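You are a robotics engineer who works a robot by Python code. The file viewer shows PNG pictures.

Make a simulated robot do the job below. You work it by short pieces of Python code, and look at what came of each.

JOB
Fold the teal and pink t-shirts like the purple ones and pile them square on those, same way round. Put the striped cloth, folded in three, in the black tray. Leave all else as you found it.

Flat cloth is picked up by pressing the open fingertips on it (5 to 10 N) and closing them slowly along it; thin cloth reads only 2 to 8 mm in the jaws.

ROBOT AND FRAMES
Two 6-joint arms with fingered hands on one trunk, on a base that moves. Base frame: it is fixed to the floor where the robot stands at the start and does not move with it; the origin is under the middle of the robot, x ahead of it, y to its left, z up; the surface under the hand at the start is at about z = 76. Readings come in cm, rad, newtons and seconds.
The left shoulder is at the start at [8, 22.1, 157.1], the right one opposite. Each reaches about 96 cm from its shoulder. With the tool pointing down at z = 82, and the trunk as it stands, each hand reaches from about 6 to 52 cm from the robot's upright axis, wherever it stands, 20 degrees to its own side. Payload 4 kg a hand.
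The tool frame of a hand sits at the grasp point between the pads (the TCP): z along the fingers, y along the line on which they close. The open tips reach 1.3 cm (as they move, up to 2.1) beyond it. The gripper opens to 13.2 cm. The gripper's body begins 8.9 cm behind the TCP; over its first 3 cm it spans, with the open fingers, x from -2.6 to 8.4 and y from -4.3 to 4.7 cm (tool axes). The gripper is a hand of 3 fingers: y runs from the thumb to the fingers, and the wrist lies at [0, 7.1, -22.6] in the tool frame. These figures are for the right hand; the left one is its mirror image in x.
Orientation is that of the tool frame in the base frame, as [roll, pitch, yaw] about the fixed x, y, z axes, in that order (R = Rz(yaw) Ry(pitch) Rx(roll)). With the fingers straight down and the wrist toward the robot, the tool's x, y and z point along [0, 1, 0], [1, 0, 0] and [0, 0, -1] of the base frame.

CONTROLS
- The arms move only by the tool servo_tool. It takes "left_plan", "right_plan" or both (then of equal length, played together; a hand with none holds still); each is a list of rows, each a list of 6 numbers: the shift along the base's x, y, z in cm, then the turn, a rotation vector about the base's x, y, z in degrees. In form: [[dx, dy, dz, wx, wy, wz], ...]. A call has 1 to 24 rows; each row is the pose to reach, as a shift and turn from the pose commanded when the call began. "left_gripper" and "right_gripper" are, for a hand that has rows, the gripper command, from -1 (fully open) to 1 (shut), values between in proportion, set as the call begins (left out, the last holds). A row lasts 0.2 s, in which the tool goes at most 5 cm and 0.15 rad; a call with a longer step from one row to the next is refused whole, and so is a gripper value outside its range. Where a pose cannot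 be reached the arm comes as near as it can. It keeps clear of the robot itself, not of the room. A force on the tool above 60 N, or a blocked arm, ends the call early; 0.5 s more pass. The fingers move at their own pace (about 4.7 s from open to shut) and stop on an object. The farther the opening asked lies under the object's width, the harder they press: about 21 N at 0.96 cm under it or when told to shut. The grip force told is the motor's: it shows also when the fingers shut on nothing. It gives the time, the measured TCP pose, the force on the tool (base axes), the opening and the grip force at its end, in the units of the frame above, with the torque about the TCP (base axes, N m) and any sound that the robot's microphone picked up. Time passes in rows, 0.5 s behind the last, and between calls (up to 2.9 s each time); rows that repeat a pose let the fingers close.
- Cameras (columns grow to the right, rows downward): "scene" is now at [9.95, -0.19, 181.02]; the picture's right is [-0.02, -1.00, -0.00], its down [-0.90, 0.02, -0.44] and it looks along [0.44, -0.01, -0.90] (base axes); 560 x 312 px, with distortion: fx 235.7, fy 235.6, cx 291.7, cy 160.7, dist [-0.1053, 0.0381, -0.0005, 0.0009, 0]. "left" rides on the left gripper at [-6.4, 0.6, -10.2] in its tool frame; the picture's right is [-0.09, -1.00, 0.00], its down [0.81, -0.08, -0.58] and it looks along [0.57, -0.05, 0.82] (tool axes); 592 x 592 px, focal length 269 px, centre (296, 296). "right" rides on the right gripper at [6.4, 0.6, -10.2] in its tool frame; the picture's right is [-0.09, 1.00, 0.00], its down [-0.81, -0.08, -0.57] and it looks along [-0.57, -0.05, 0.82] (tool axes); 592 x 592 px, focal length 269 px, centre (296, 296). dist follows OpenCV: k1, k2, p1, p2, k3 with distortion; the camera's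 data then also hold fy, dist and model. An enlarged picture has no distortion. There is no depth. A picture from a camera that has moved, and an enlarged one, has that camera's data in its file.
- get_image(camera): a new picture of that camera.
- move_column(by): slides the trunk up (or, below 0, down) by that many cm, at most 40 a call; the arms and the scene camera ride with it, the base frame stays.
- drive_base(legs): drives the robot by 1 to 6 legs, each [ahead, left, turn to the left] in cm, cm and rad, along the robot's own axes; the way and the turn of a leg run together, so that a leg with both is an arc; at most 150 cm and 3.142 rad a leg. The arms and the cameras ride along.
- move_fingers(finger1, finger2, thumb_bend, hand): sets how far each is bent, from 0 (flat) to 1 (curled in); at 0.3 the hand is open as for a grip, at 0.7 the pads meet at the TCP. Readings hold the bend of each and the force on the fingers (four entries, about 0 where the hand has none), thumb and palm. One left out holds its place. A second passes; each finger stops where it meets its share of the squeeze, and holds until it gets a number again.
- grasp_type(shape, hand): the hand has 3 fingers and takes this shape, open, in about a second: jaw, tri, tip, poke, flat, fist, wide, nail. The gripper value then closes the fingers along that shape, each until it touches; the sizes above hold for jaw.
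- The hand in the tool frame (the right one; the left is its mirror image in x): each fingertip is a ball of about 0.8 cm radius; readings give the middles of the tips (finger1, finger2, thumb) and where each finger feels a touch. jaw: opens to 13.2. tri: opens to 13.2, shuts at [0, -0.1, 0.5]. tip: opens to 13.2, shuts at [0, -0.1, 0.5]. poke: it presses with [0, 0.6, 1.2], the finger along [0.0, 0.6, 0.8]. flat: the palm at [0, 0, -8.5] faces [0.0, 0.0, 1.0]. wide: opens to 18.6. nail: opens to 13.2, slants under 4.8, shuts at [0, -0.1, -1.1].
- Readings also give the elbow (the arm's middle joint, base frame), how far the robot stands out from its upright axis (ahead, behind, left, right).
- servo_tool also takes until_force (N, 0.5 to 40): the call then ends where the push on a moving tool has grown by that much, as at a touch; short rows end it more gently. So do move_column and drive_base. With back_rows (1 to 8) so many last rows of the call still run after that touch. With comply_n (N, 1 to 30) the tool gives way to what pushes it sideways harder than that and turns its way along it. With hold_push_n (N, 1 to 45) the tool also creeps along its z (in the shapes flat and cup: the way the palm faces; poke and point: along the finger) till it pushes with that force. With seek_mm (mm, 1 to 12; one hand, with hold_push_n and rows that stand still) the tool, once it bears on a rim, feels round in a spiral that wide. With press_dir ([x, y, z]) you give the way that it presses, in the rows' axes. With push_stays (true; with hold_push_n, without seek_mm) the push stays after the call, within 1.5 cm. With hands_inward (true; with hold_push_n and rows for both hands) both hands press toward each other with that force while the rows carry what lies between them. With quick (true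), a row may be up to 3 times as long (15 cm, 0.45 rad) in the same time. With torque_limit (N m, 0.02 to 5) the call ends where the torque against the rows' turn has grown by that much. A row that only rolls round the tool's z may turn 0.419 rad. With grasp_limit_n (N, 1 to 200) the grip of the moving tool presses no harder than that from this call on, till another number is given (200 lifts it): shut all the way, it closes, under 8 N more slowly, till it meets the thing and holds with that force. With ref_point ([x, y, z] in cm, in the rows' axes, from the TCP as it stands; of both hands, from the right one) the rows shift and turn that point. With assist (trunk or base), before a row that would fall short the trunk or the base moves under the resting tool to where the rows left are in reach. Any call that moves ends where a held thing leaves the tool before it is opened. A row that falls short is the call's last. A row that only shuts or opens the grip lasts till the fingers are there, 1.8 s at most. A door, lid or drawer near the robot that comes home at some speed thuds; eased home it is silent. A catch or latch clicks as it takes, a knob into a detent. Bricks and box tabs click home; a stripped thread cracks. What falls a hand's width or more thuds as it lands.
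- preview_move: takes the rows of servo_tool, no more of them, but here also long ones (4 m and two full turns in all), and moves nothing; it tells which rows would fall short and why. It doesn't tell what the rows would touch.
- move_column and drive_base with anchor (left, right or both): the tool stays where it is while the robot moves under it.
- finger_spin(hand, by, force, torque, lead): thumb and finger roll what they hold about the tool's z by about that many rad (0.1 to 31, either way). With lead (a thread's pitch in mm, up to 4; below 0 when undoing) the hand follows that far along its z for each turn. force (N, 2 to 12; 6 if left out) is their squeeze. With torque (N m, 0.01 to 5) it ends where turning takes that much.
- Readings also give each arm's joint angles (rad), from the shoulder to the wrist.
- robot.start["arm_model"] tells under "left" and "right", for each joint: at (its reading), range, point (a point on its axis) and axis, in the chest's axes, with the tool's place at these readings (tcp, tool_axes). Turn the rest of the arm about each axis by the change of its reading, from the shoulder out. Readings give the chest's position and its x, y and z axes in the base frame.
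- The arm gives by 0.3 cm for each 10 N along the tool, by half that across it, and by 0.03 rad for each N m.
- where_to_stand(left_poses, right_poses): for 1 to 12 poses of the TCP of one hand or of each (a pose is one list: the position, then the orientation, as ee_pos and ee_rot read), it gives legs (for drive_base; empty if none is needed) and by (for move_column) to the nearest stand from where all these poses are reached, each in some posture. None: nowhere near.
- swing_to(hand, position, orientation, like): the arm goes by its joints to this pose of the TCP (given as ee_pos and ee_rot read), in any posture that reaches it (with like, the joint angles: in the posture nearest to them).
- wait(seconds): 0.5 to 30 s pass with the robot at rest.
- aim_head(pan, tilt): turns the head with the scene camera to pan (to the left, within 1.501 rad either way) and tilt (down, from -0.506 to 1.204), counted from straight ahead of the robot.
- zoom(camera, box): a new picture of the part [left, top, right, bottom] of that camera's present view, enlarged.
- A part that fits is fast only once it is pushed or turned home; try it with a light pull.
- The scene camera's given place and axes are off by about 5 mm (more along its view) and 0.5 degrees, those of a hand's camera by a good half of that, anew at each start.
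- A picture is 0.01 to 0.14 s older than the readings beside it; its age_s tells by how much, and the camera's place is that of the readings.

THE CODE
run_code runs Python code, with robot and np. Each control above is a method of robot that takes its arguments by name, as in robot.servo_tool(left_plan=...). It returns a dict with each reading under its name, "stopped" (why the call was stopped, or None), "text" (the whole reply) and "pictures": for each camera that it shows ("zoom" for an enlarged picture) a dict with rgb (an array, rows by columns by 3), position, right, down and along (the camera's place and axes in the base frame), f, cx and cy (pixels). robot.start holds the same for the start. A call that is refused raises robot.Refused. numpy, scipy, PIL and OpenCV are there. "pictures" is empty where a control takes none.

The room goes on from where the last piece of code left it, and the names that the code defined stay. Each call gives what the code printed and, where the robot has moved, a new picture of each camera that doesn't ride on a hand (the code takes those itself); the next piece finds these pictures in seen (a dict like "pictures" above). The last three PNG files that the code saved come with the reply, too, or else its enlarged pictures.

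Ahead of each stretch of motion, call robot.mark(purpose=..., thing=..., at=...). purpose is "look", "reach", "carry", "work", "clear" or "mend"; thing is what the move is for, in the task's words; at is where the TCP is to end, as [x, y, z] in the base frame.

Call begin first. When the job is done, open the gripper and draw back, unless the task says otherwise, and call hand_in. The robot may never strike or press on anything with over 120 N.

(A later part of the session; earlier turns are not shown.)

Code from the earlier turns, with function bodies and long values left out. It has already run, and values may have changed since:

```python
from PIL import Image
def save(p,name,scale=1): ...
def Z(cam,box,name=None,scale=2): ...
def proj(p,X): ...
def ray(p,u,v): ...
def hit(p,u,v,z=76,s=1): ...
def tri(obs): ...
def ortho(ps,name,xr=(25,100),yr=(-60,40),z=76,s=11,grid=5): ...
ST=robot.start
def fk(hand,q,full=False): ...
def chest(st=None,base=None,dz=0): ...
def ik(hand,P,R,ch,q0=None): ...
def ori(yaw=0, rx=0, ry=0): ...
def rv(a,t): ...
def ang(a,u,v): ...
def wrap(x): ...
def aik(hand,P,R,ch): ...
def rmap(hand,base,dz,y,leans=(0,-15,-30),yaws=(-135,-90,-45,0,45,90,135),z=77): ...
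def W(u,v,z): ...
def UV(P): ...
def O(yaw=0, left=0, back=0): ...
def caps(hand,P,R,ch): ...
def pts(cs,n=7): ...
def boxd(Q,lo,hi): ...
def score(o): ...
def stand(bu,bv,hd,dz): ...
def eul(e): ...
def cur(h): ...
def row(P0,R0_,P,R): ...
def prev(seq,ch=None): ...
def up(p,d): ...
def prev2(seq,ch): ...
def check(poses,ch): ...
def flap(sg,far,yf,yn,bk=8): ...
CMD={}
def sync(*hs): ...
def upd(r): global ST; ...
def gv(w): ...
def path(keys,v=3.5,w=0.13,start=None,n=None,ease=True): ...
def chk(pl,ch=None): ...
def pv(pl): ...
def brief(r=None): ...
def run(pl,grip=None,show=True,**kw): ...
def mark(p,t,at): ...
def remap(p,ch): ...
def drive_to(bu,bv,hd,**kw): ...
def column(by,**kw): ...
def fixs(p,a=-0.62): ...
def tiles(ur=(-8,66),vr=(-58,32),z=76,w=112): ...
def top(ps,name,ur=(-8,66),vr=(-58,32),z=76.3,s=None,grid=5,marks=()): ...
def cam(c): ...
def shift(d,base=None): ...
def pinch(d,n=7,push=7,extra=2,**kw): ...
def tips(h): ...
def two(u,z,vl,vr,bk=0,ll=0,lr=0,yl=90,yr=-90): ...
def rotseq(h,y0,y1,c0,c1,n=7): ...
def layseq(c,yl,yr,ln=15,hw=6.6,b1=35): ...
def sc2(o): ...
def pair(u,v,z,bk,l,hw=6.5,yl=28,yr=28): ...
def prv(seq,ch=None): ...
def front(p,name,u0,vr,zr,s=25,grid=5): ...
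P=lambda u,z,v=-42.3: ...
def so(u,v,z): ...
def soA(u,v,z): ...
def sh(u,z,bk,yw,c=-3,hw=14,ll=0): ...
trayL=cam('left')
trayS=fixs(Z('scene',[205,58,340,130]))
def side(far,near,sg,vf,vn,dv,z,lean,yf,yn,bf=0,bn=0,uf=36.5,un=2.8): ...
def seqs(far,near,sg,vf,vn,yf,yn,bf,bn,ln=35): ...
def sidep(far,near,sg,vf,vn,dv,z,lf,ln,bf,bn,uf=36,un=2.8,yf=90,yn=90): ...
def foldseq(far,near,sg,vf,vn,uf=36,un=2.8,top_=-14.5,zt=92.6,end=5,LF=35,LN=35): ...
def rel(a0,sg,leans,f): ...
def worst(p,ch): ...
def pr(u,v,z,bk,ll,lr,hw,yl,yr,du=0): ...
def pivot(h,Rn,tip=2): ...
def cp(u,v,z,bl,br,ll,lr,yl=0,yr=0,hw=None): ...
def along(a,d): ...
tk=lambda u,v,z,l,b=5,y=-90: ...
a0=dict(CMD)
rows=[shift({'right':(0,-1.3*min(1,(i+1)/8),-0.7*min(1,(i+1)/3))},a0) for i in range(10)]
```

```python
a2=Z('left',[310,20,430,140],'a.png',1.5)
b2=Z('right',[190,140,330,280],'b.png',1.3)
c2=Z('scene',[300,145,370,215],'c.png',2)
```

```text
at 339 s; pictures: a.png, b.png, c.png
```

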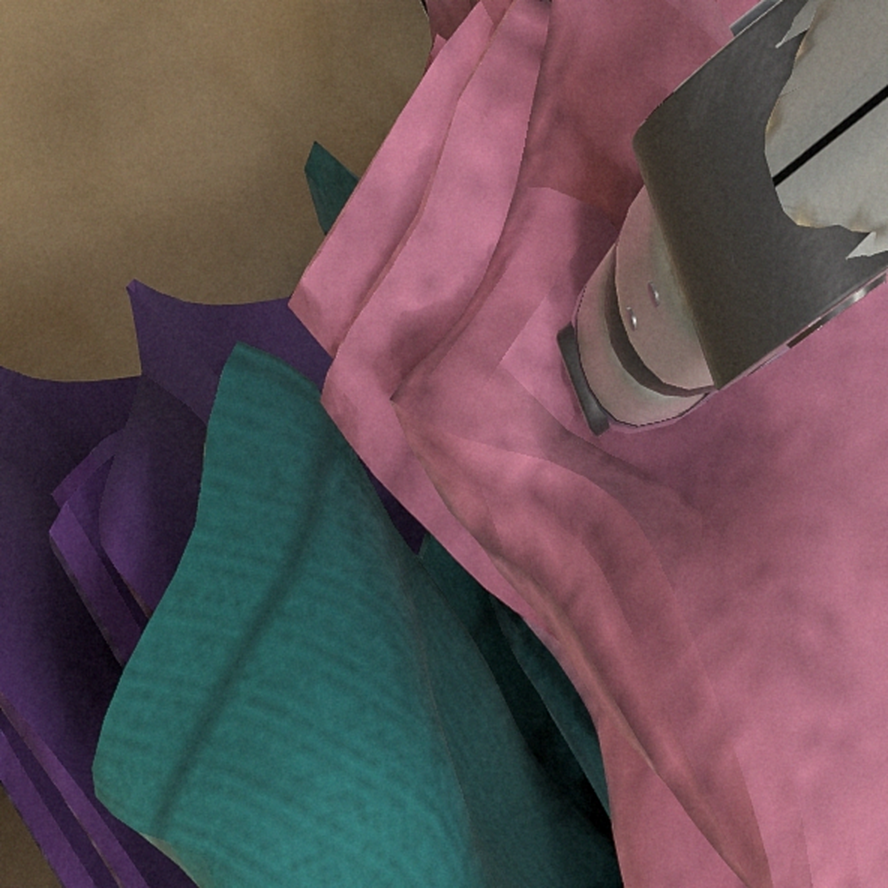

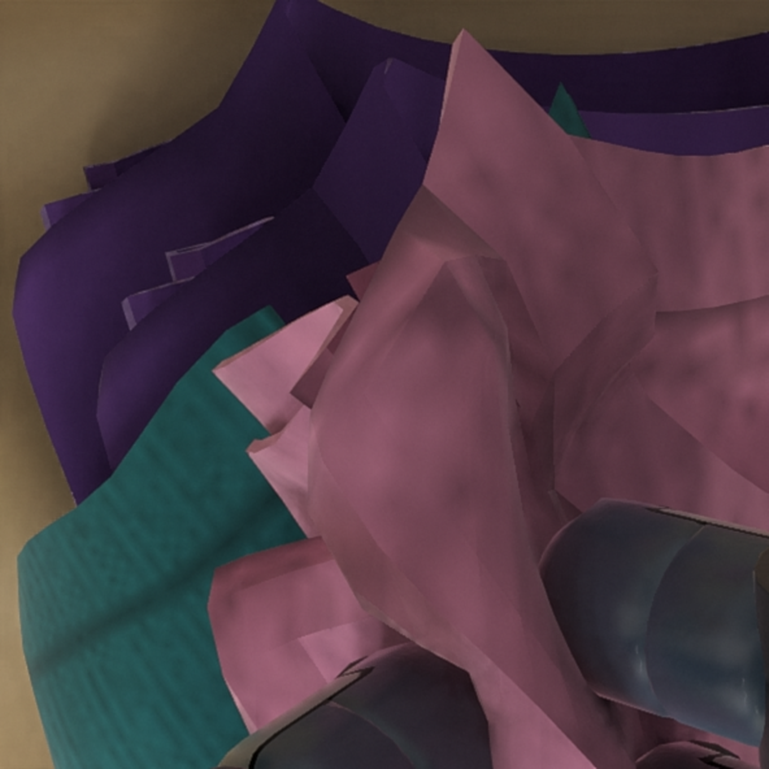

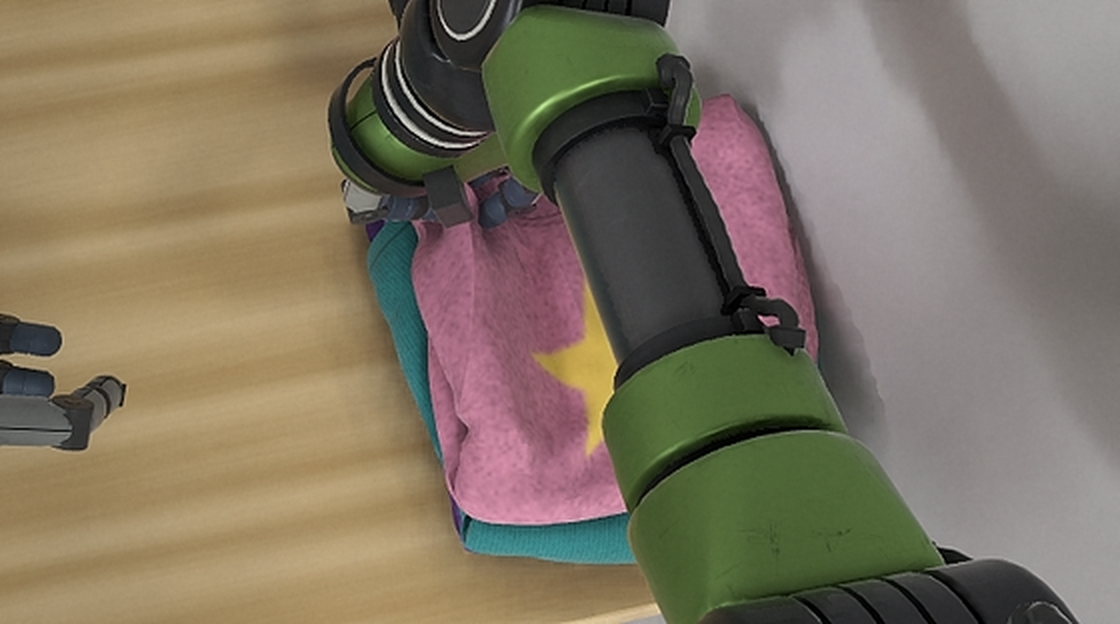

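```python
r=run(path([tk(16.6,-37.0,83.7,20,5)],v=1.2,w=.09),show=False)
a0=dict(CMD)
openrows=[along(a0,(0,1.3*f,0)) for f in (.15,.4,.65,.85,1)]
mark('clear','pink t-shirt',W(16.5,-36,91))
r=run(openrows,grip={'right':2.6},show=False)
r=run(path([tk(16.6,-37.6,87,18,5),tk(16.5,-36,91,14,5)],v=2))
b2=Z('right',[190,100,590,420],'b.png',1.4)
a2=Z('left',[270,0,540,270],'a.png',1.4)
R3=cam('right');L3=cam('left')
```

```text
t=344.2 stop=None
 l uvz=[ 12.03 -15.15  86.29] F=[-1.9, -1.5, 1.9] w=3.09 ff=0.1 fing=[0.0, 0.1, 0.1, 0.0, 0.0, 0.0]
 r uvz=[ 16.68 -35.95  90.97] F=[0.5, 0.1, -0.8] w=2.69 ff=0.1 fing=[0.0, 0.1, 0.0, 0.0, 0.1, 0.0]
at 344 s; pictures: scene, b.png, a.png
```

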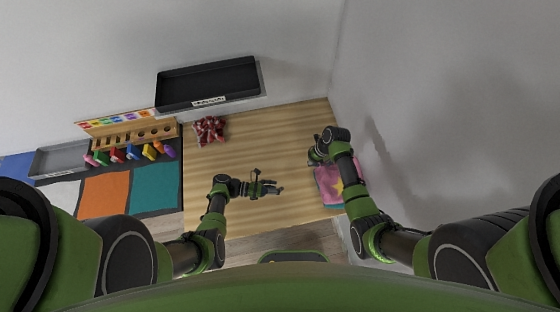

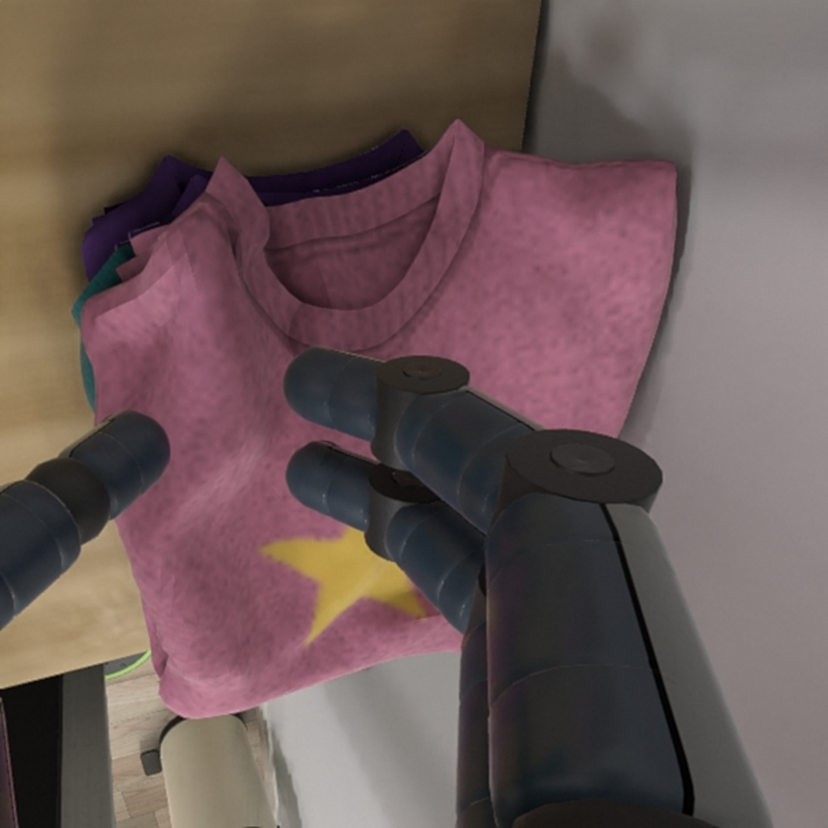

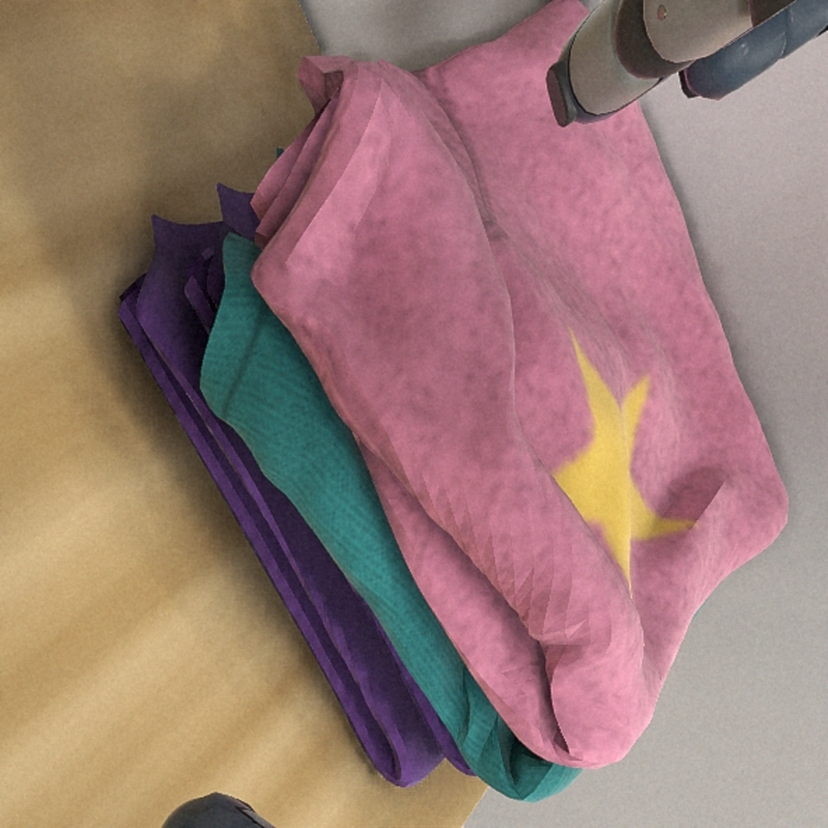

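```python
print(ST['chest position'])
for k,o in {'Lsh':[(b2,80/1.4,315/1.4),(a2,251/1.4,275/1.4)],'Lcollar':[(b2,221/1.4,157/1.4),(a2,304/1.4,56/1.4)],'starL':[(b2,258/1.4,550/1.4),(a2,552/1.4,475/1.4)],'starBL':[(b2,304/1.4,645/1.4),(a2,631/1.4,600/1.4)],'tealhem':[(b2,73/1.4,312/1.4),(a2,202/1.4,390/1.4)],'purp':[(b2,165/1.4,156/1.4),(a2,155/1.4,215/1.4)],'purp2':[(b2,196/1.4,174/1.4),(a2,218/1.4,184/1.4)],'nearL':[(b2,175/1.4,712/1.4),(a2,590/1.4,765/1.4)]}.items():
    X,e=tri(o); print(k,UV(X),e)
for z in (84,85,86,87): print(z,'hump',UV(hit(a2,500,270,z,1.4)),UV(hit(a2,400,70,z,1.4)),UV(hit(b2,225,330,z,1.4)),'Rsh',UV(hit(b2,675,163,z,1.4)))
```

```text
[4.62, -5.34, 156.95]
Lsh [ 18.41 -33.42  81.42] [0.1, 0.1]
Lcollar [ 22.33 -38.7   82.29] [0.07, 0.07]
starL [  8.92 -38.24  84.07] [0.1, 0.1]
starBL [  3.52 -39.85  84.22] [0.29, 0.29]
tealhem [ 17.5  -33.18  78.39] [0.38, 0.38]
purp [ 22.6  -37.87  76.63] [0.13, 0.13]
purp2 [ 21.9  -38.62  78.53] [0.11, 0.11]
nearL [  1.17 -33.64  83.99] [0.27, 0.27]
84 hump [ 14.68 -40.27  84.  ] [ 20.34 -39.38  84.  ] [ 17.62 -37.87  84.  ] Rsh [ 20.57 -53.85  84.  ]
85 hump [ 14.73 -37.77  85.  ] [ 19.94 -36.94  85.  ] [ 17.89 -37.66  85.  ] Rsh [ 20.66 -52.73  85.  ]
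86 hump [ 14.78 -35.26  86.  ] [ 19.53 -34.51  86.  ] [ 18.15 -37.44  86.  ] Rsh [ 20.75 -51.6   86.  ]
87 hump [ 14.83 -32.75  87.  ] [ 19.13 -32.07  87.  ] [ 18.41 -37.22  87.  ] Rsh [ 20.84 -50.47  87.  ]
at 344 s; pictures: none, as the robot has not moved
```

```python
zc=Z('scene',[170,102,264,156],'a.png',2)
zt=Z('scene',[145,45,275,125],'b.png',2)
save(trayS,'c.png',2)
```

```text
at 344 s; pictures: a.png, b.png, c.png
```

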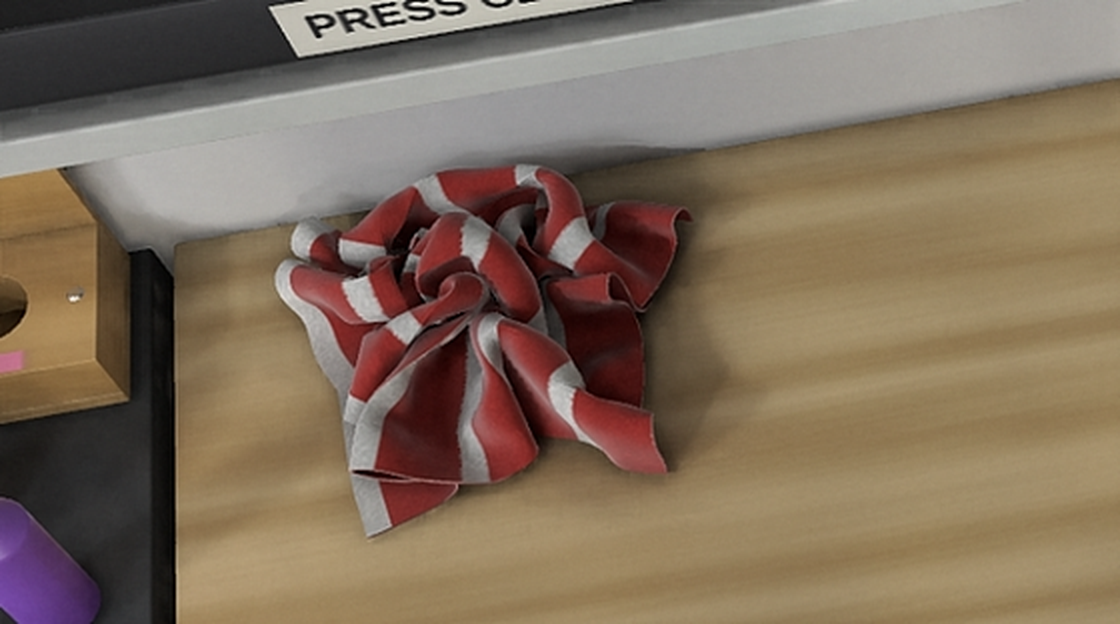

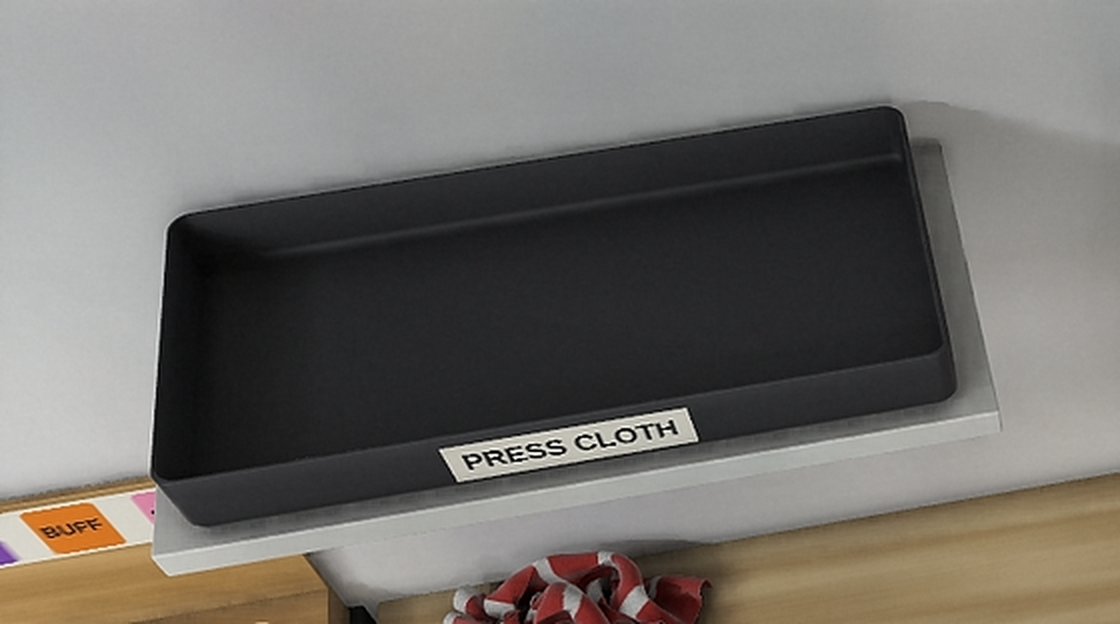

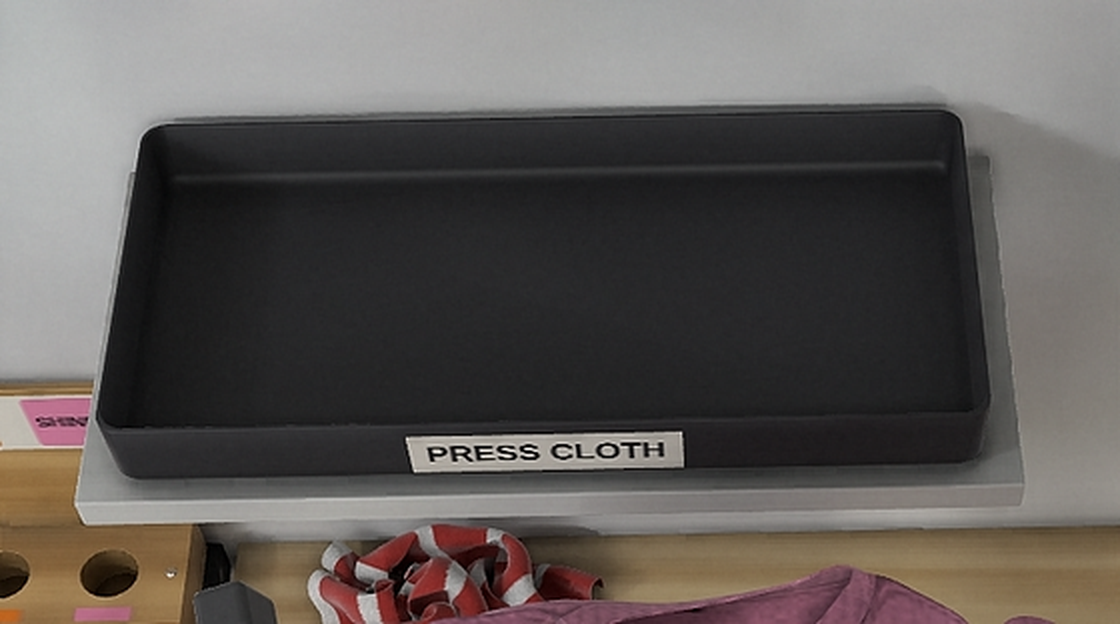

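```python
zt_=fixs(zt); tS=trayS
print(UV(tS['position']),UV(zt_['position']),UV(trayL['position']), tS['along'],zt_['along'])
tSf=fixs(trayS)
for nm,tS in(('raw',trayS),('fix',tSf)):
  for k,o in {'labTL':[(zt_,439/2,449/2),(tS,405/2,436/2),(trayL,388/1.3,151/1.3)],'labTR':[(zt_,687/2,407/2),(tS,683/2,432/2),(trayL,540/1.3,217/1.3)],'labBR':[(zt_,698/2,441/2),(tS,684/2,467/2),(trayL,521/1.3,240/1.3)],'labBL':[(zt_,458/2,482/2),(tS,413/2,472/2),(trayL,377/1.3,181/1.3)]}.items():
    X,e=tri(o); print(nm,k,UV(X),e)
for z in (112,113,114):
    print(z,[UV(hit(zt_,x,y,z,2))[:2] for x,y in((168,215),(903,103),(948,350),(148,484))],[UV(hit(tSf,x,y,z,2))[:2] for x,y in((141,125),(961,110),(990,411),(95,428))])
zc_=fixs(zc)
for nm,(x,y) in dict(A=(368,539),B=(668,472),C=(692,220),D=(303,228),fold=(352,472)).items(): print(nm,[UV(hit(zc_,x,y,z,2))[:2] for z in (76.2,78)])
```

```text
[-13.58  -3.16 181.98] [-22.87 -14.87 180.9 ] [ 20.57  12.07 130.65] [ 0.44399387 -0.04786931 -0.89474786] [ 0.42505468 -0.13314512 -0.89535031]
raw labTL [ 44.84  11.38 110.91] [0.06, 0.07, 0.04]
raw labTR [ 44.6   -1.78 111.18] [0.09, 0.14, 0.13]
raw labBR [ 44.25  -1.77 108.87] [0.06, 0.07, 0.02]
raw labBL [ 45.05  11.47 107.94] [0.09, 0.06, 0.03]
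fix labTL [ 44.55  11.65 111.24] [0.44, 0.69, 0.26]
fix labTR [ 44.25  -1.4  111.55] [0.54, 0.63, 0.12]
fix labBR [ 43.88  -1.38 109.29] [0.52, 0.65, 0.15]
fix labBL [ 44.7   11.75 108.35] [0.44, 0.7, 0.29]
112 [array([64.61, 25.66]), array([ 64.38, -16.49]), array([ 44.69, -16.14]), array([44.79, 25.74])] [array([64.58, 27.08]), array([ 64.17, -15.12]), array([ 44.61, -15.1 ]), array([44.86, 26.81])]
113 [array([63.34, 25.07]), array([ 63.11, -16.47]), array([ 43.72, -16.11]), array([43.81, 25.15])] [array([63.46, 26.65]), array([ 63.05, -14.95]), array([ 43.78, -14.93]), array([44.02, 26.39])]
114 [array([62.07, 24.48]), array([ 61.85, -16.45]), array([ 42.74, -16.1 ]), array([42.83, 24.56])] [array([62.35, 26.22]), array([ 61.95, -14.78]), array([ 42.95, -14.77]), array([43.18, 25.96])]
A [array([45.52, 20.52]), array([44.35, 19.91])]
B [array([46.11,  6.7 ]), array([44.92,  6.33])]
C [array([60.24,  4.28]), array([58.82,  3.96])]
D [array([63.95, 22.96]), array([62.47, 22.31])]
fold [array([49.32, 21.11]), array([48.08, 20.48])]
at 344 s; pictures: none, as the robot has not moved
```

```python
def ab(uA,vA,uB,vB,z,bk,li=0,yw=90): return {'left':(W(uA,vA,z),O(yw,-li,bk)),'right':(W(uB,vB,z),O(-yw,li,bk))}
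for bu,bv in((-21.5,7),(-21.5,11),(-19,7)):
  for dz in(-10,-15,-20,-25):
    ch=stand(bu,bv,0,dz)
    print(bu,bv,dz,[worst(p,ch) for p in (ab(47,20,47.3,8,77.6,22,4),ab(47,20,47.3,8,83,32,0),ab(30,23,30,-13,90,35),ab(22,23,22,-13,122,75),ab(8,23,8,-13,92,30),ab(24,23,24,-13,78,0))])
```

```text
-21.5 7 -10 [(-4.2, 'rj'), (2.9, 'rshelf'), (8.6, 'rbody'), (-3.6, 'lj'), (-0.3999999999999999, 'rbody'), (8.7, 'ltab')]
-21.5 7 -15 [(2.1, 'arms'), (2.9, 'rshelf'), (8.7, 'rbody'), (-6.9, 'lj'), (-0.5, 'rbody'), (8.7, 'ltab')]
-21.5 7 -20 [(2.1, 'arms'), (2.9, 'rshelf'), (8.9, 'rbody'), (-9.6, 'lj'), (-0.3999999999999999, 'rbody'), (7.5, 'rj')]
-21.5 7 -25 [(2.1, 'arms'), (2.9, 'rshelf'), (9.5, 'lbody'), (-11.4, 'lj'), (-4.2, 'lj'), (4.2, 'rj')]
-21.5 11 -10 [(-1.5, 'rj'), (2.9, 'rshelf'), (8.6, 'rbody'), (-3.3, 'lj'), (-4.0, 'rbody'), (8.7, 'ltab')]
-21.5 11 -15 [(2.1, 'arms'), (2.9, 'rshelf'), (8.7, 'rbody'), (-6.6, 'lj'), (-4.0, 'rbody'), (8.7, 'ltab')]
-21.5 11 -20 [(2.1, 'arms'), (2.9, 'rshelf'), (9.1, 'rbody'), (-9.3, 'lj'), (-3.7, 'rbody'), (5.4, 'rj')]
-21.5 11 -25 [(2.1, 'arms'), (2.9, 'rshelf'), (9.6, 'lbody'), (-11.1, 'lj'), (-3.9, 'lj'), (2.1, 'rj')]
-19 7 -10 [(2.1, 'arms'), (2.9, 'rshelf'), (8.1, 'rbody'), (-4.8, 'lj'), (-2.9000000000000004, 'rbody'), (8.7, 'ltab')]
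-19 7 -15 [(2.1, 'arms'), (2.9, 'rshelf'), (8.1, 'rbody'), (-8.4, 'lj'), (-2.8, 'rbody'), (8.7, 'ltab')]
-19 7 -20 [(2.1, 'arms'), (2.9, 'rshelf'), (8.3, 'rbody'), (-11.4, 'lj'), (-2.8, 'rbody'), (7.2, 'rj')]
-19 7 -25 [(2.1, 'arms'), (2.9, 'rshelf'), (8.7, 'lj'), (-13.5, 'lj'), (-5.1, 'lj'), (3.9, 'rj')]
at 344 s; pictures: none, as the robot has not moved
```

```python
sync()
chD=stand(-21.5,9,0,-0.1); C,A=chest(); M=chD[1]@A.T
after={h:(chD[0]+M@(CMD[h][0]-C),M@CMD[h][1]) for h in CMD}
print({h:UV(after[h][0]) for h in after})
for dz in(0,-7,-14): print(check(after,stand(-21.5,9,0,dz)))
print(prv([after],stand(-21.5,9,0,-14)))
hov=ab(44.5,20,44.5,8,82.5,30,2)
print(check(hov,stand(-21.5,9,0,-14)),prv([hov,ab(47,20,47.3,8,77.6,22,4)],stand(-21.5,9,0,-14)))
```

```text
{'left': array([22.19, 15.33, 86.28]), 'right': array([30.78, -4.18, 90.94])}
{'lj': 0.34, 'li': 5, 'lwall': 37.9, 'lshelf': 18.7, 'ltab': 13.8, 'lbody': 13.8, 'rj': 0.56, 'ri': 5, 'rwall': 26.3, 'rshelf': 6.0, 'rtab': 21.4, 'rbody': 13.5, 'arms': 16.5}
{'lj': 0.27, 'li': 5, 'lwall': 37.9, 'lshelf': 18.7, 'ltab': 13.8, 'lbody': 10.6, 'rj': 0.38, 'ri': 5, 'rwall': 26.3, 'rshelf': 6.0, 'rtab': 21.4, 'rbody': 13.2, 'arms': 16.5}
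{'lj': 0.22, 'li': 5, 'lwall': 37.9, 'lshelf': 18.7, 'ltab': 13.8, 'lbody': 9.5, 'rj': 0.2, 'ri': 5, 'rwall': 26.3, 'rshelf': 6.0, 'rtab': 21.4, 'rbody': 13.7, 'arms': 16.5}
every row is in reach
{'lj': 0.95, 'li': 5, 'lwall': 17.4, 'lshelf': 4.9, 'ltab': 12.0, 'lbody': 16.6, 'rj': 1.1, 'ri': 5, 'rwall': 17.4, 'rshelf': 4.9, 'rtab': 12.0, 'rbody': 15.8, 'arms': 2.8} every row is in reach
at 344 s; pictures: scene
```

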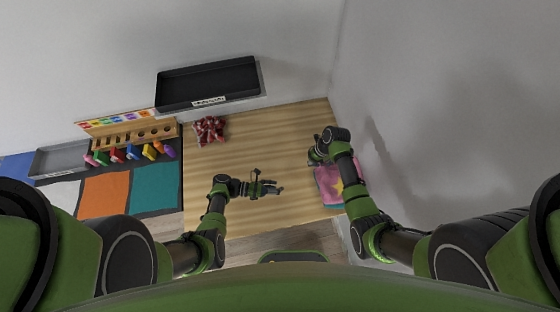

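```python
mark('reach','striped cloth',W(47,20,77.6))
r=drive_to(-21.5,9,0)
ps=tiles((-6,30),(-58,-26),z=82,w=94)
top(ps,'t.png',(-6,30),(-58,-26),z=83.5,s=24,marks=[(.2,-34),(22,-34),(.2,-51.8),(22,-51.8)])
r=column(-14,anchor='both')
hov=ab(43.5,20.3,43.5,7.7,83,30,2)
pl=path([{'left':(W(34,19,85),O(80,15,25)),'right':(W(37,2,87),O(-90,6,20))},hov],v=3,w=.13)
print(chk(pl)); t=pv(pl); print(t)
if 'every row' in t:
    r=run(pl,grip={'left':3.2,'right':3.2})
    L=cam('left');R_=cam('right')
    Image.fromarray(np.hstack([L['rgb'],R_['rgb']]).astype(np.uint8)).save('h.png')
```

```text
base [-21.81   8.98   0.  ] -0.5036062030306322 None
chest [17.85, 15.17, 143.08] None
(9, {'arms': (3.4, 8)})
every row is in reach
t=352.1 stop=None
 l uvz=[43.45 20.29 82.91] F=[0.6, -0.3, -0.2] w=3.23 ff=0.1 fing=[0.0, 0.0, 0.0, 0.0, 0.1, 0.0]
 r uvz=[43.46  7.64 82.96] F=[-0.3, -0.8, -1.5] w=3.23 ff=0.0 fing=[0.0, 0.1, 0.0, 0.0, 0.0, 0.0]
at 352 s; pictures: scene, t.png, h.png
```

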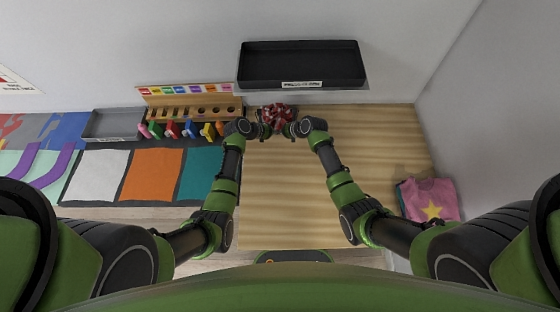

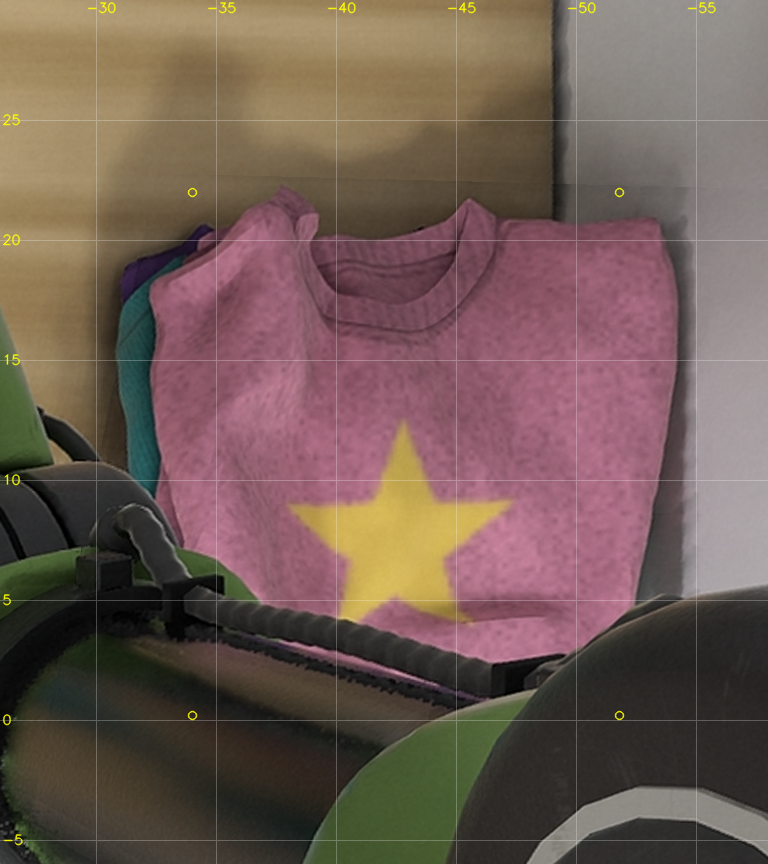

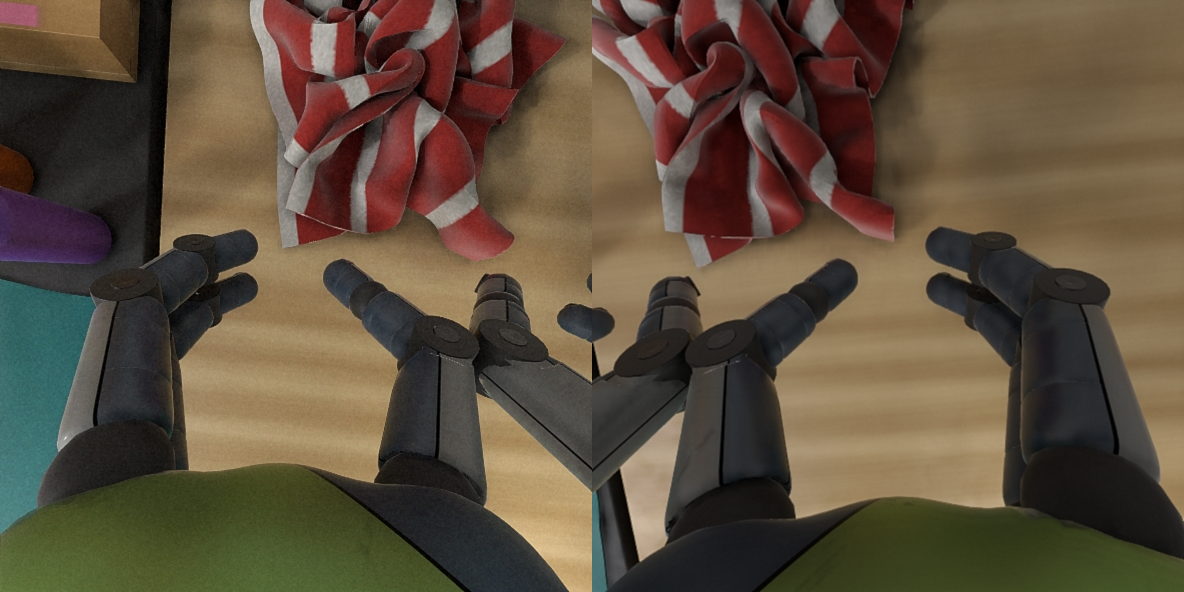

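```python
a=Z('left',[250,60,550,360]);b=Z('right',[40,60,340,360])
Image.fromarray(np.hstack([a['rgb'],b['rgb']]).astype(np.uint8)).save('h.png')
c=Z('scene',[232,98,326,150],'c.png',2)
for k,o in {'A':[(L,283,247),(R_,107,267)],'B':[(L,514,237),(R_,302,241)],'fold':[(L,286,207),(R_,71,236)],'Bup':[(L,478,204),(R_,302,207)],'Aedge':[(L,348,231),(R_,160,239)],'white':[(L,355,232),(R_,172,237)]}.items():
    X,e=tri(o); print(k,UV(X),e)
top(L,'t.png',(42,58),(2,26),z=76.3,s=40,grid=2)
```

```text
A [45.65 21.28 75.73] [0.04, 0.04]
B [46.51  7.24 78.63] [0.76, 0.76]
fold [47.62 21.21 78.53] [0.09, 0.09]
Bup [49.54  6.9  74.28] [0.79, 0.79]
Aedge [47.13 16.91 76.21] [0.05, 0.05]
white [47.24 16.3  75.67] [0.09, 0.09]
at 352 s; pictures: h.png, c.png, t.png
```

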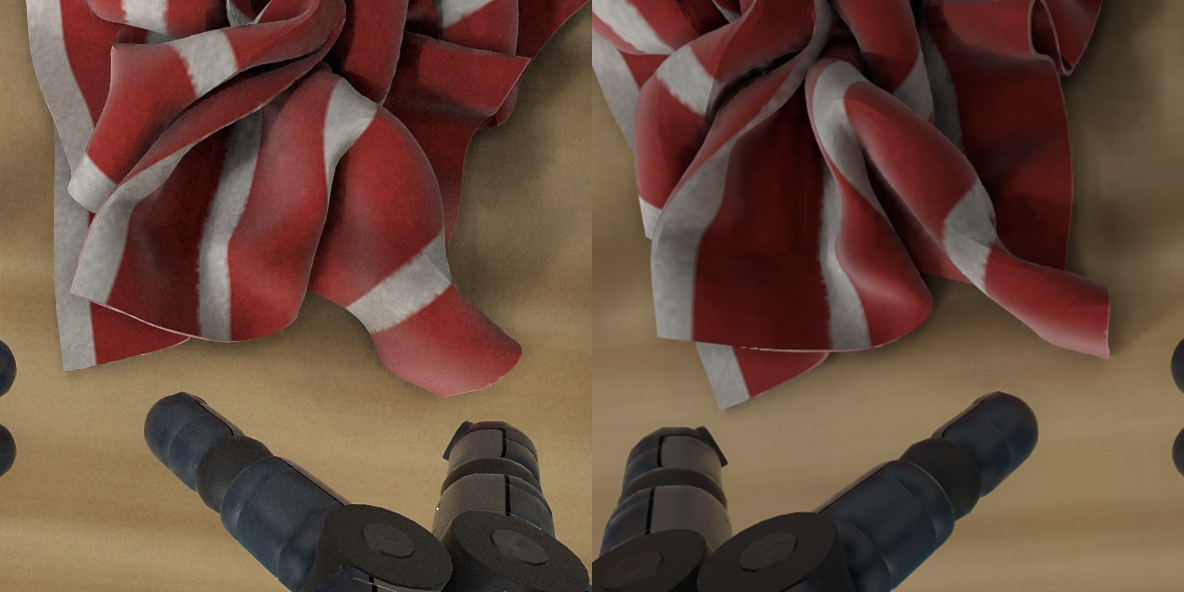

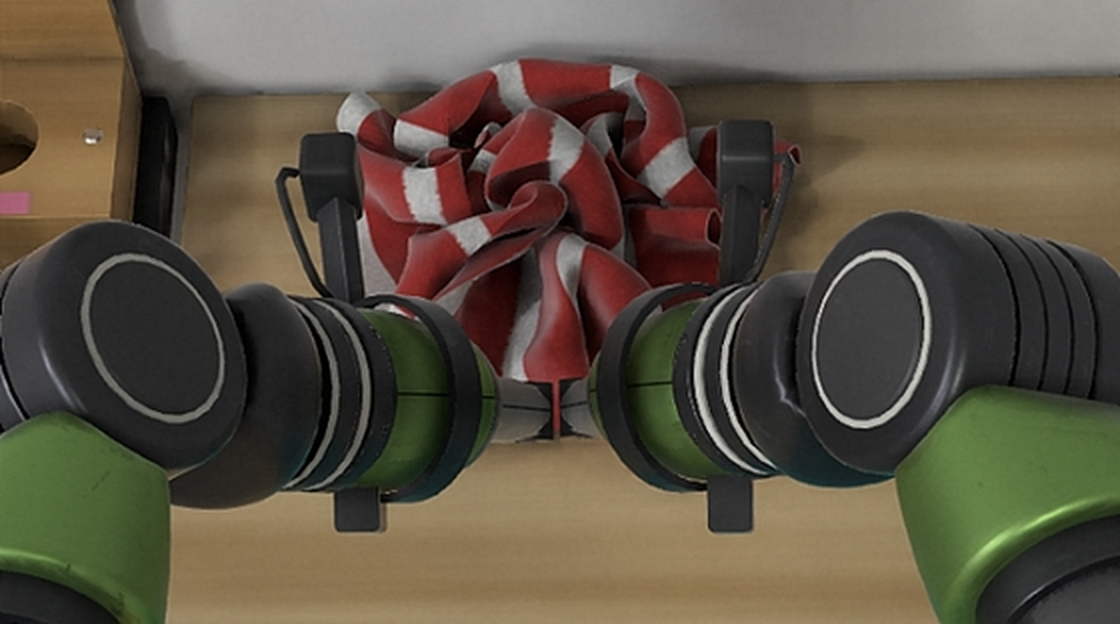

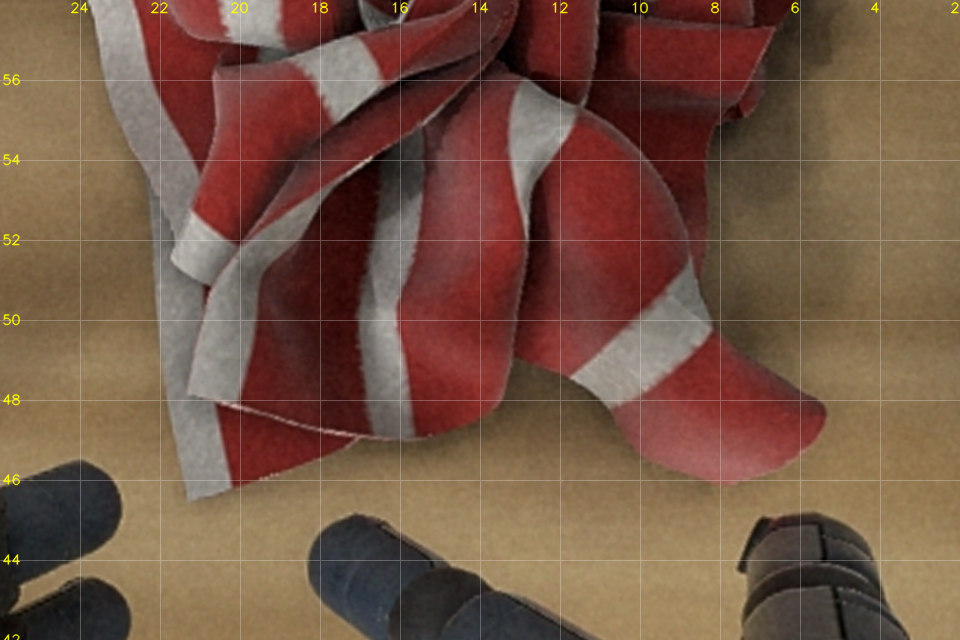

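```python
def tipsat(h,p,w):
    y=(w+1.6)/2; sx=1 if h=='right' else -1
    return [np.round(UV(p[0]+p[1]@np.array(t)),1) for t in ((1.2*sx,y,.5),(-1.2*sx,y,.5),(0,-y-.1,.4))]
Lw={'left':(W(42.5,23,84),O(92,0,32))}
for yw,bk,ll in((-45,28,-18),(-45,30,-22),(-40,32,-22),(-50,26,-16),(-55,24,-12),(-35,36,-28)):
    p=(W(47.6,8.5,77.9),O(yw,ll,bk)); o=check({**Lw,'right':p},chest())
    print(yw,bk,ll,o['rshelf'],o['rj'],o['arms'],tipsat('right',p,3.8))
b=Z('right',[220,150,340,270],'b.png',1.2); a=Z('left',[410,160,530,280],'a.png',1.2)
```

```text
-45 28 -18 2.6 -0.08 10.0 [array([50.4,  7.6, 78.5]), array([49.2,  6. , 77.2]), array([45.7, 10.5, 77.2])]
-45 30 -22 3.4 -0.1 10.5 [array([50.4,  7.7, 78.5]), array([49.3,  6.1, 77.1]), array([45.7, 10.5, 77.2])]
-40 32 -22 3.4 -0.07 9.8 [array([50.4,  7.9, 78.8]), array([49.5,  6.2, 77.4]), array([45.6, 10.3, 77. ])]
-50 26 -16 2.3 -0.09 10.0 [array([50.4,  7.4, 78.3]), array([48.9,  5.9, 77.1]), array([45.9, 10.7, 77.3])]
-55 24 -12 1.8 -0.07 9.4 [array([50.2,  7.1, 78.2]), array([48.6,  5.8, 77.1]), array([46.1, 10.8, 77.3])]
-35 36 -28 4.5 -0.1 10.0 [array([50.4,  8.2, 79. ]), array([49.8,  6.5, 77.5]), array([45.5, 10.1, 76.9])]
at 352 s; pictures: b.png, a.png
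```

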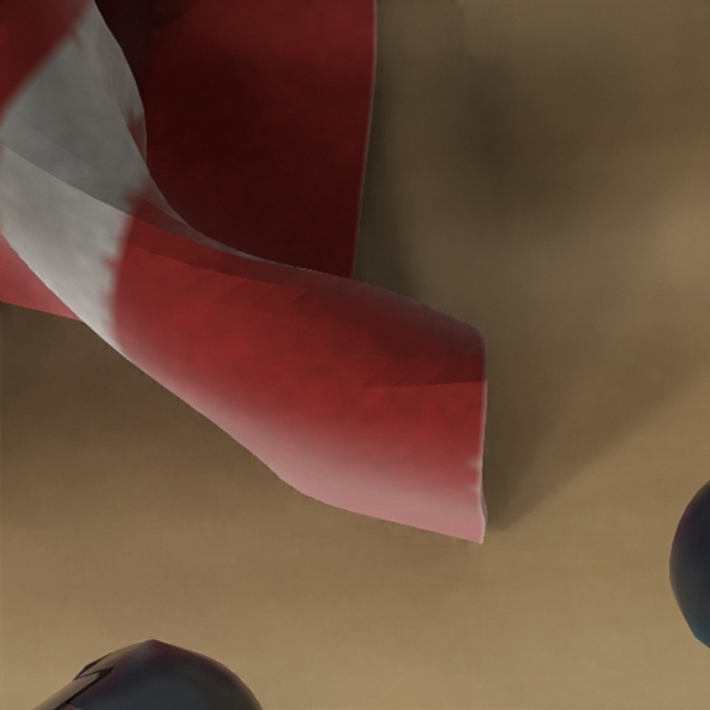

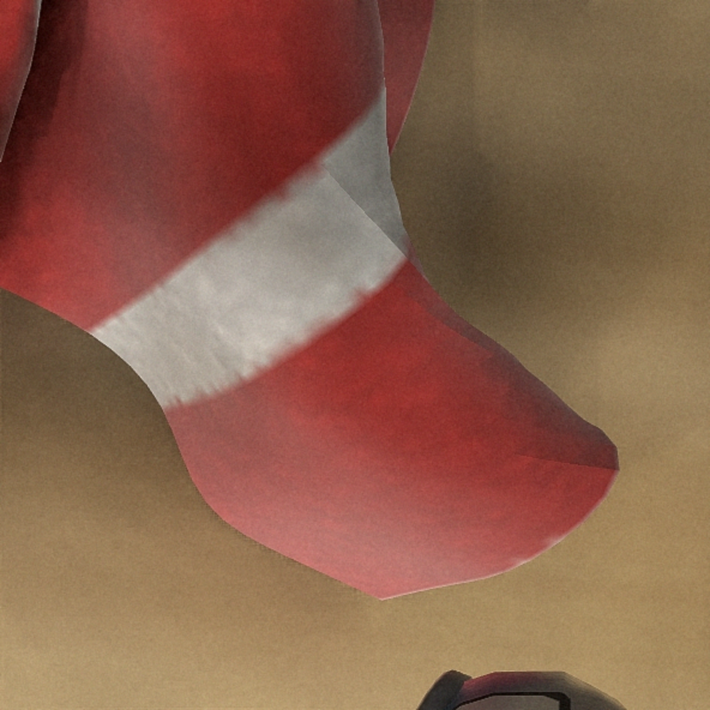

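```python
for k,o in {'B':[(a,382/1.2,600/1.2),(b,484/1.2,543/1.2)],'top':[(a,618/1.2,468/1.2),(b,487/1.2,380/1.2)],'bend':[(a,215/1.2,512/1.2),(b,290/1.2,485/1.2)],'stripeEdge':[(a,162/1.2,408/1.2),(b,118/1.2,350/1.2)],'stripeTop':[(a,408/1.2,260/1.2),(b,131/1.2,216/1.2)]}.items():
    X,e=tri(o); print(k,UV(X),e)
for yw,bk,ll in((-45,30,-15),(-55,28,-10),(-60,28,-8),(-45,35,-10),(-35,40,-10),(-20,50,0),(0,55,0)):
    p=(W(47.3,8.7,77.9),O(yw,ll,bk))
    print(yw,bk,ll,[(check({**Lw,'right':p},chest(dz=dz))['rj']) for dz in(0,-3,-6)],check({**Lw,'right':p},chest())['rshelf'],tipsat('right',p,3.4))
```

```text
B [46.02  7.1  75.16] [0.06, 0.06]
top [47.31  6.96 78.33] [0.08, 0.08]
bend [46.93  9.39 75.24] [0.1, 0.1]
stripeEdge [48.07 11.   76.82] [0.38, 0.38]
stripeTop [48.89 10.21 79.43] [0.14, 0.14]
-45 30 -15 [0.32, 0.65, 0.6] 2.4 [array([49.9,  7.9, 78.6]), array([48.7,  6.3, 77.4]), array([45.7, 10.6, 77.1])]
-55 28 -10 [0.44, 0.7, 0.67] 2.1 [array([49.8,  7.4, 78.4]), array([48.2,  6.1, 77.3]), array([46. , 10.9, 77.2])]
-60 28 -8 [0.51, 0.74, 0.72] 2.3 [array([49.7,  7.2, 78.4]), array([47.9,  6. , 77.2]), array([46.2, 11. , 77.2])]
-45 35 -10 [0.6, 0.77, 0.68] 3.0 [array([49.8,  7.9, 78.9]), array([48.6,  6.2, 77.6]), array([45.8, 10.6, 76.8])]
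-35 40 -10 [0.68, 0.78, 0.68] 3.7 [array([49.8,  8.3, 79.2]), array([48.9,  6.4, 78.1]), array([45.8, 10.2, 76.4])]
-20 50 0 [0.77, 0.89, 0.78] 6.5 [array([49.5,  9. , 79.7]), array([48.9,  6.7, 79.1]), array([46. ,  9.6, 75.8])]
0 55 0 [0.74, 0.88, 0.77] 8.1 [array([49.1,  9.9, 79.7]), array([49.1,  7.5, 79.7]), array([46.1,  8.7, 75.5])]
at 352 s; pictures: none, as the robot has not moved
```

```python
OB=O(-45,-15,32)
gB={'right':(W(47.3,8.6,77.8),OB)}
pl=path([{'left':(W(43,22.5,83.5),O(92,0,31)),'right':(W(45.5,7.8,82.5),O(-65,-9,33))},{**Lw,'right':(W(47.2,8.4,80.6),O(-47,-15,33))},gB],v=2,w=.12)
print(chk(pl)); t=pv(pl); print(t)
if 'every row' in t:
    mark('reach','striped cloth',gB['right'][0])
    r=run(pl,grip={'right':3.5})
    print(tips('right'))
    b=Z('right',[150,120,450,420]); a=Z('left',[330,100,590,360])
    Image.fromarray(np.hstack([a['rgb'],b['rgb']]).astype(np.uint8)).save('h.png')
```

```text
(10, {'rshelf': (0.6, 6), 'arms': (4.0, 0)})
every row is in reach
t=354.9 stop=None
 l uvz=[42.42 23.07 83.92] F=[1.1, -1.6, -0.9] w=3.23 ff=0.1 fing=[0.1, 0.0, 0.1, 0.1, 0.0, 0.0]
 r uvz=[47.37  8.7  78.04] F=[-2.3, 1.8, 8.2] w=3.46 ff=0.1 fing=[0.1, 0.0, 0.0, 0.1, 9.4, 0.0]
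[array([50.02,  7.84, 78.84]), array([48.82,  6.3 , 77.51]), array([45.74, 10.52, 77.22])]
at 355 s; pictures: scene, h.png
```

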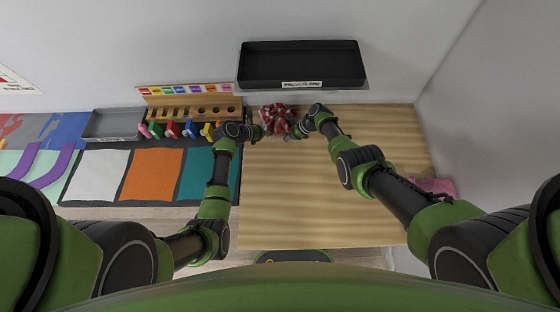

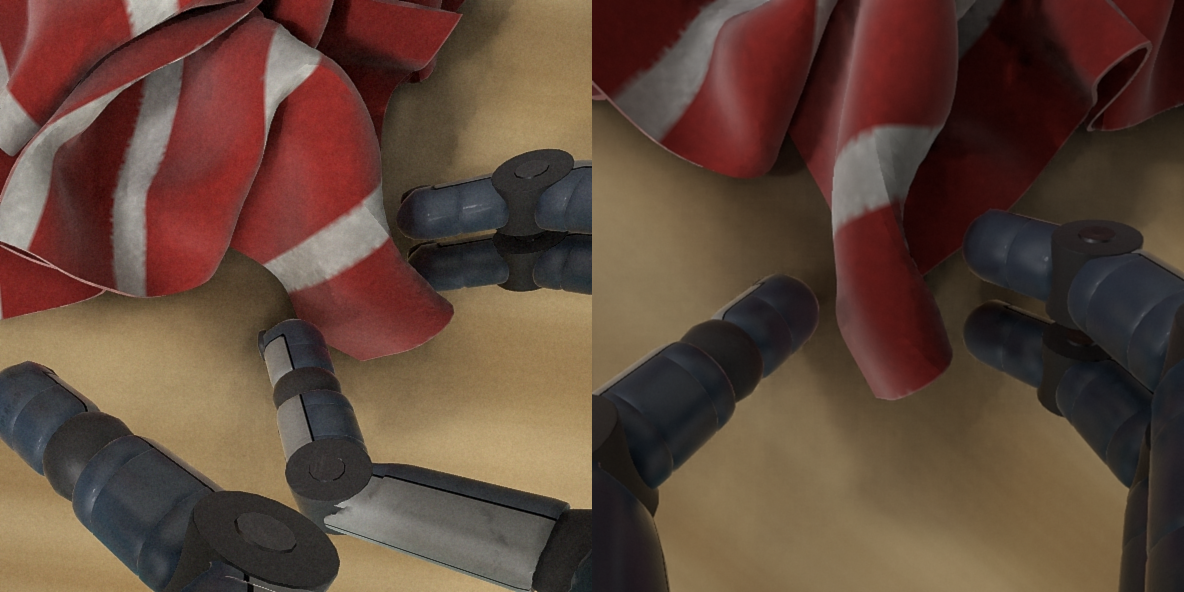

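```python
a0=dict(CMD)
rows=[shift({'right':(0,0,0.15*(1-min(1,i/4)))},a0) for i in range(9)]
r=run(rows,grip={'right':0})
b=Z('right',[150,120,450,420]); a=Z('left',[330,100,590,360])
Image.fromarray(np.hstack([a['rgb'],b['rgb']]).astype(np.uint8)).save('h.png')
pull=[{'right':(W(44.5,6,80.5),O(-55,-10,36))},{'right':(W(40,-2,84),O(-75,-4,33))},{'right':(W(37,-9,84),O(-85,0,28))}]
pl=path(pull,v=2.4,w=.12); print(chk(pl),pv(pl))
```

```text
t=357.4 stop=None
 l uvz=[42.51 23.05 83.86] F=[1.4, -1.4, -0.5] w=3.23 ff=0.0 fing=[0.0, 0.0, 0.0, 0.0, 0.1, 0.0]
 r uvz=[47.6   8.5  77.98] F=[1.6, -1.5, 5.0] w=0.00 ff=21.2 fing=[0.1, 7.7, 0.1, 0.1, 0.0, 0.0]
(11, {'rshelf': (2.8, 0)}) every row is in reach
at 357 s; pictures: scene, h.png
```

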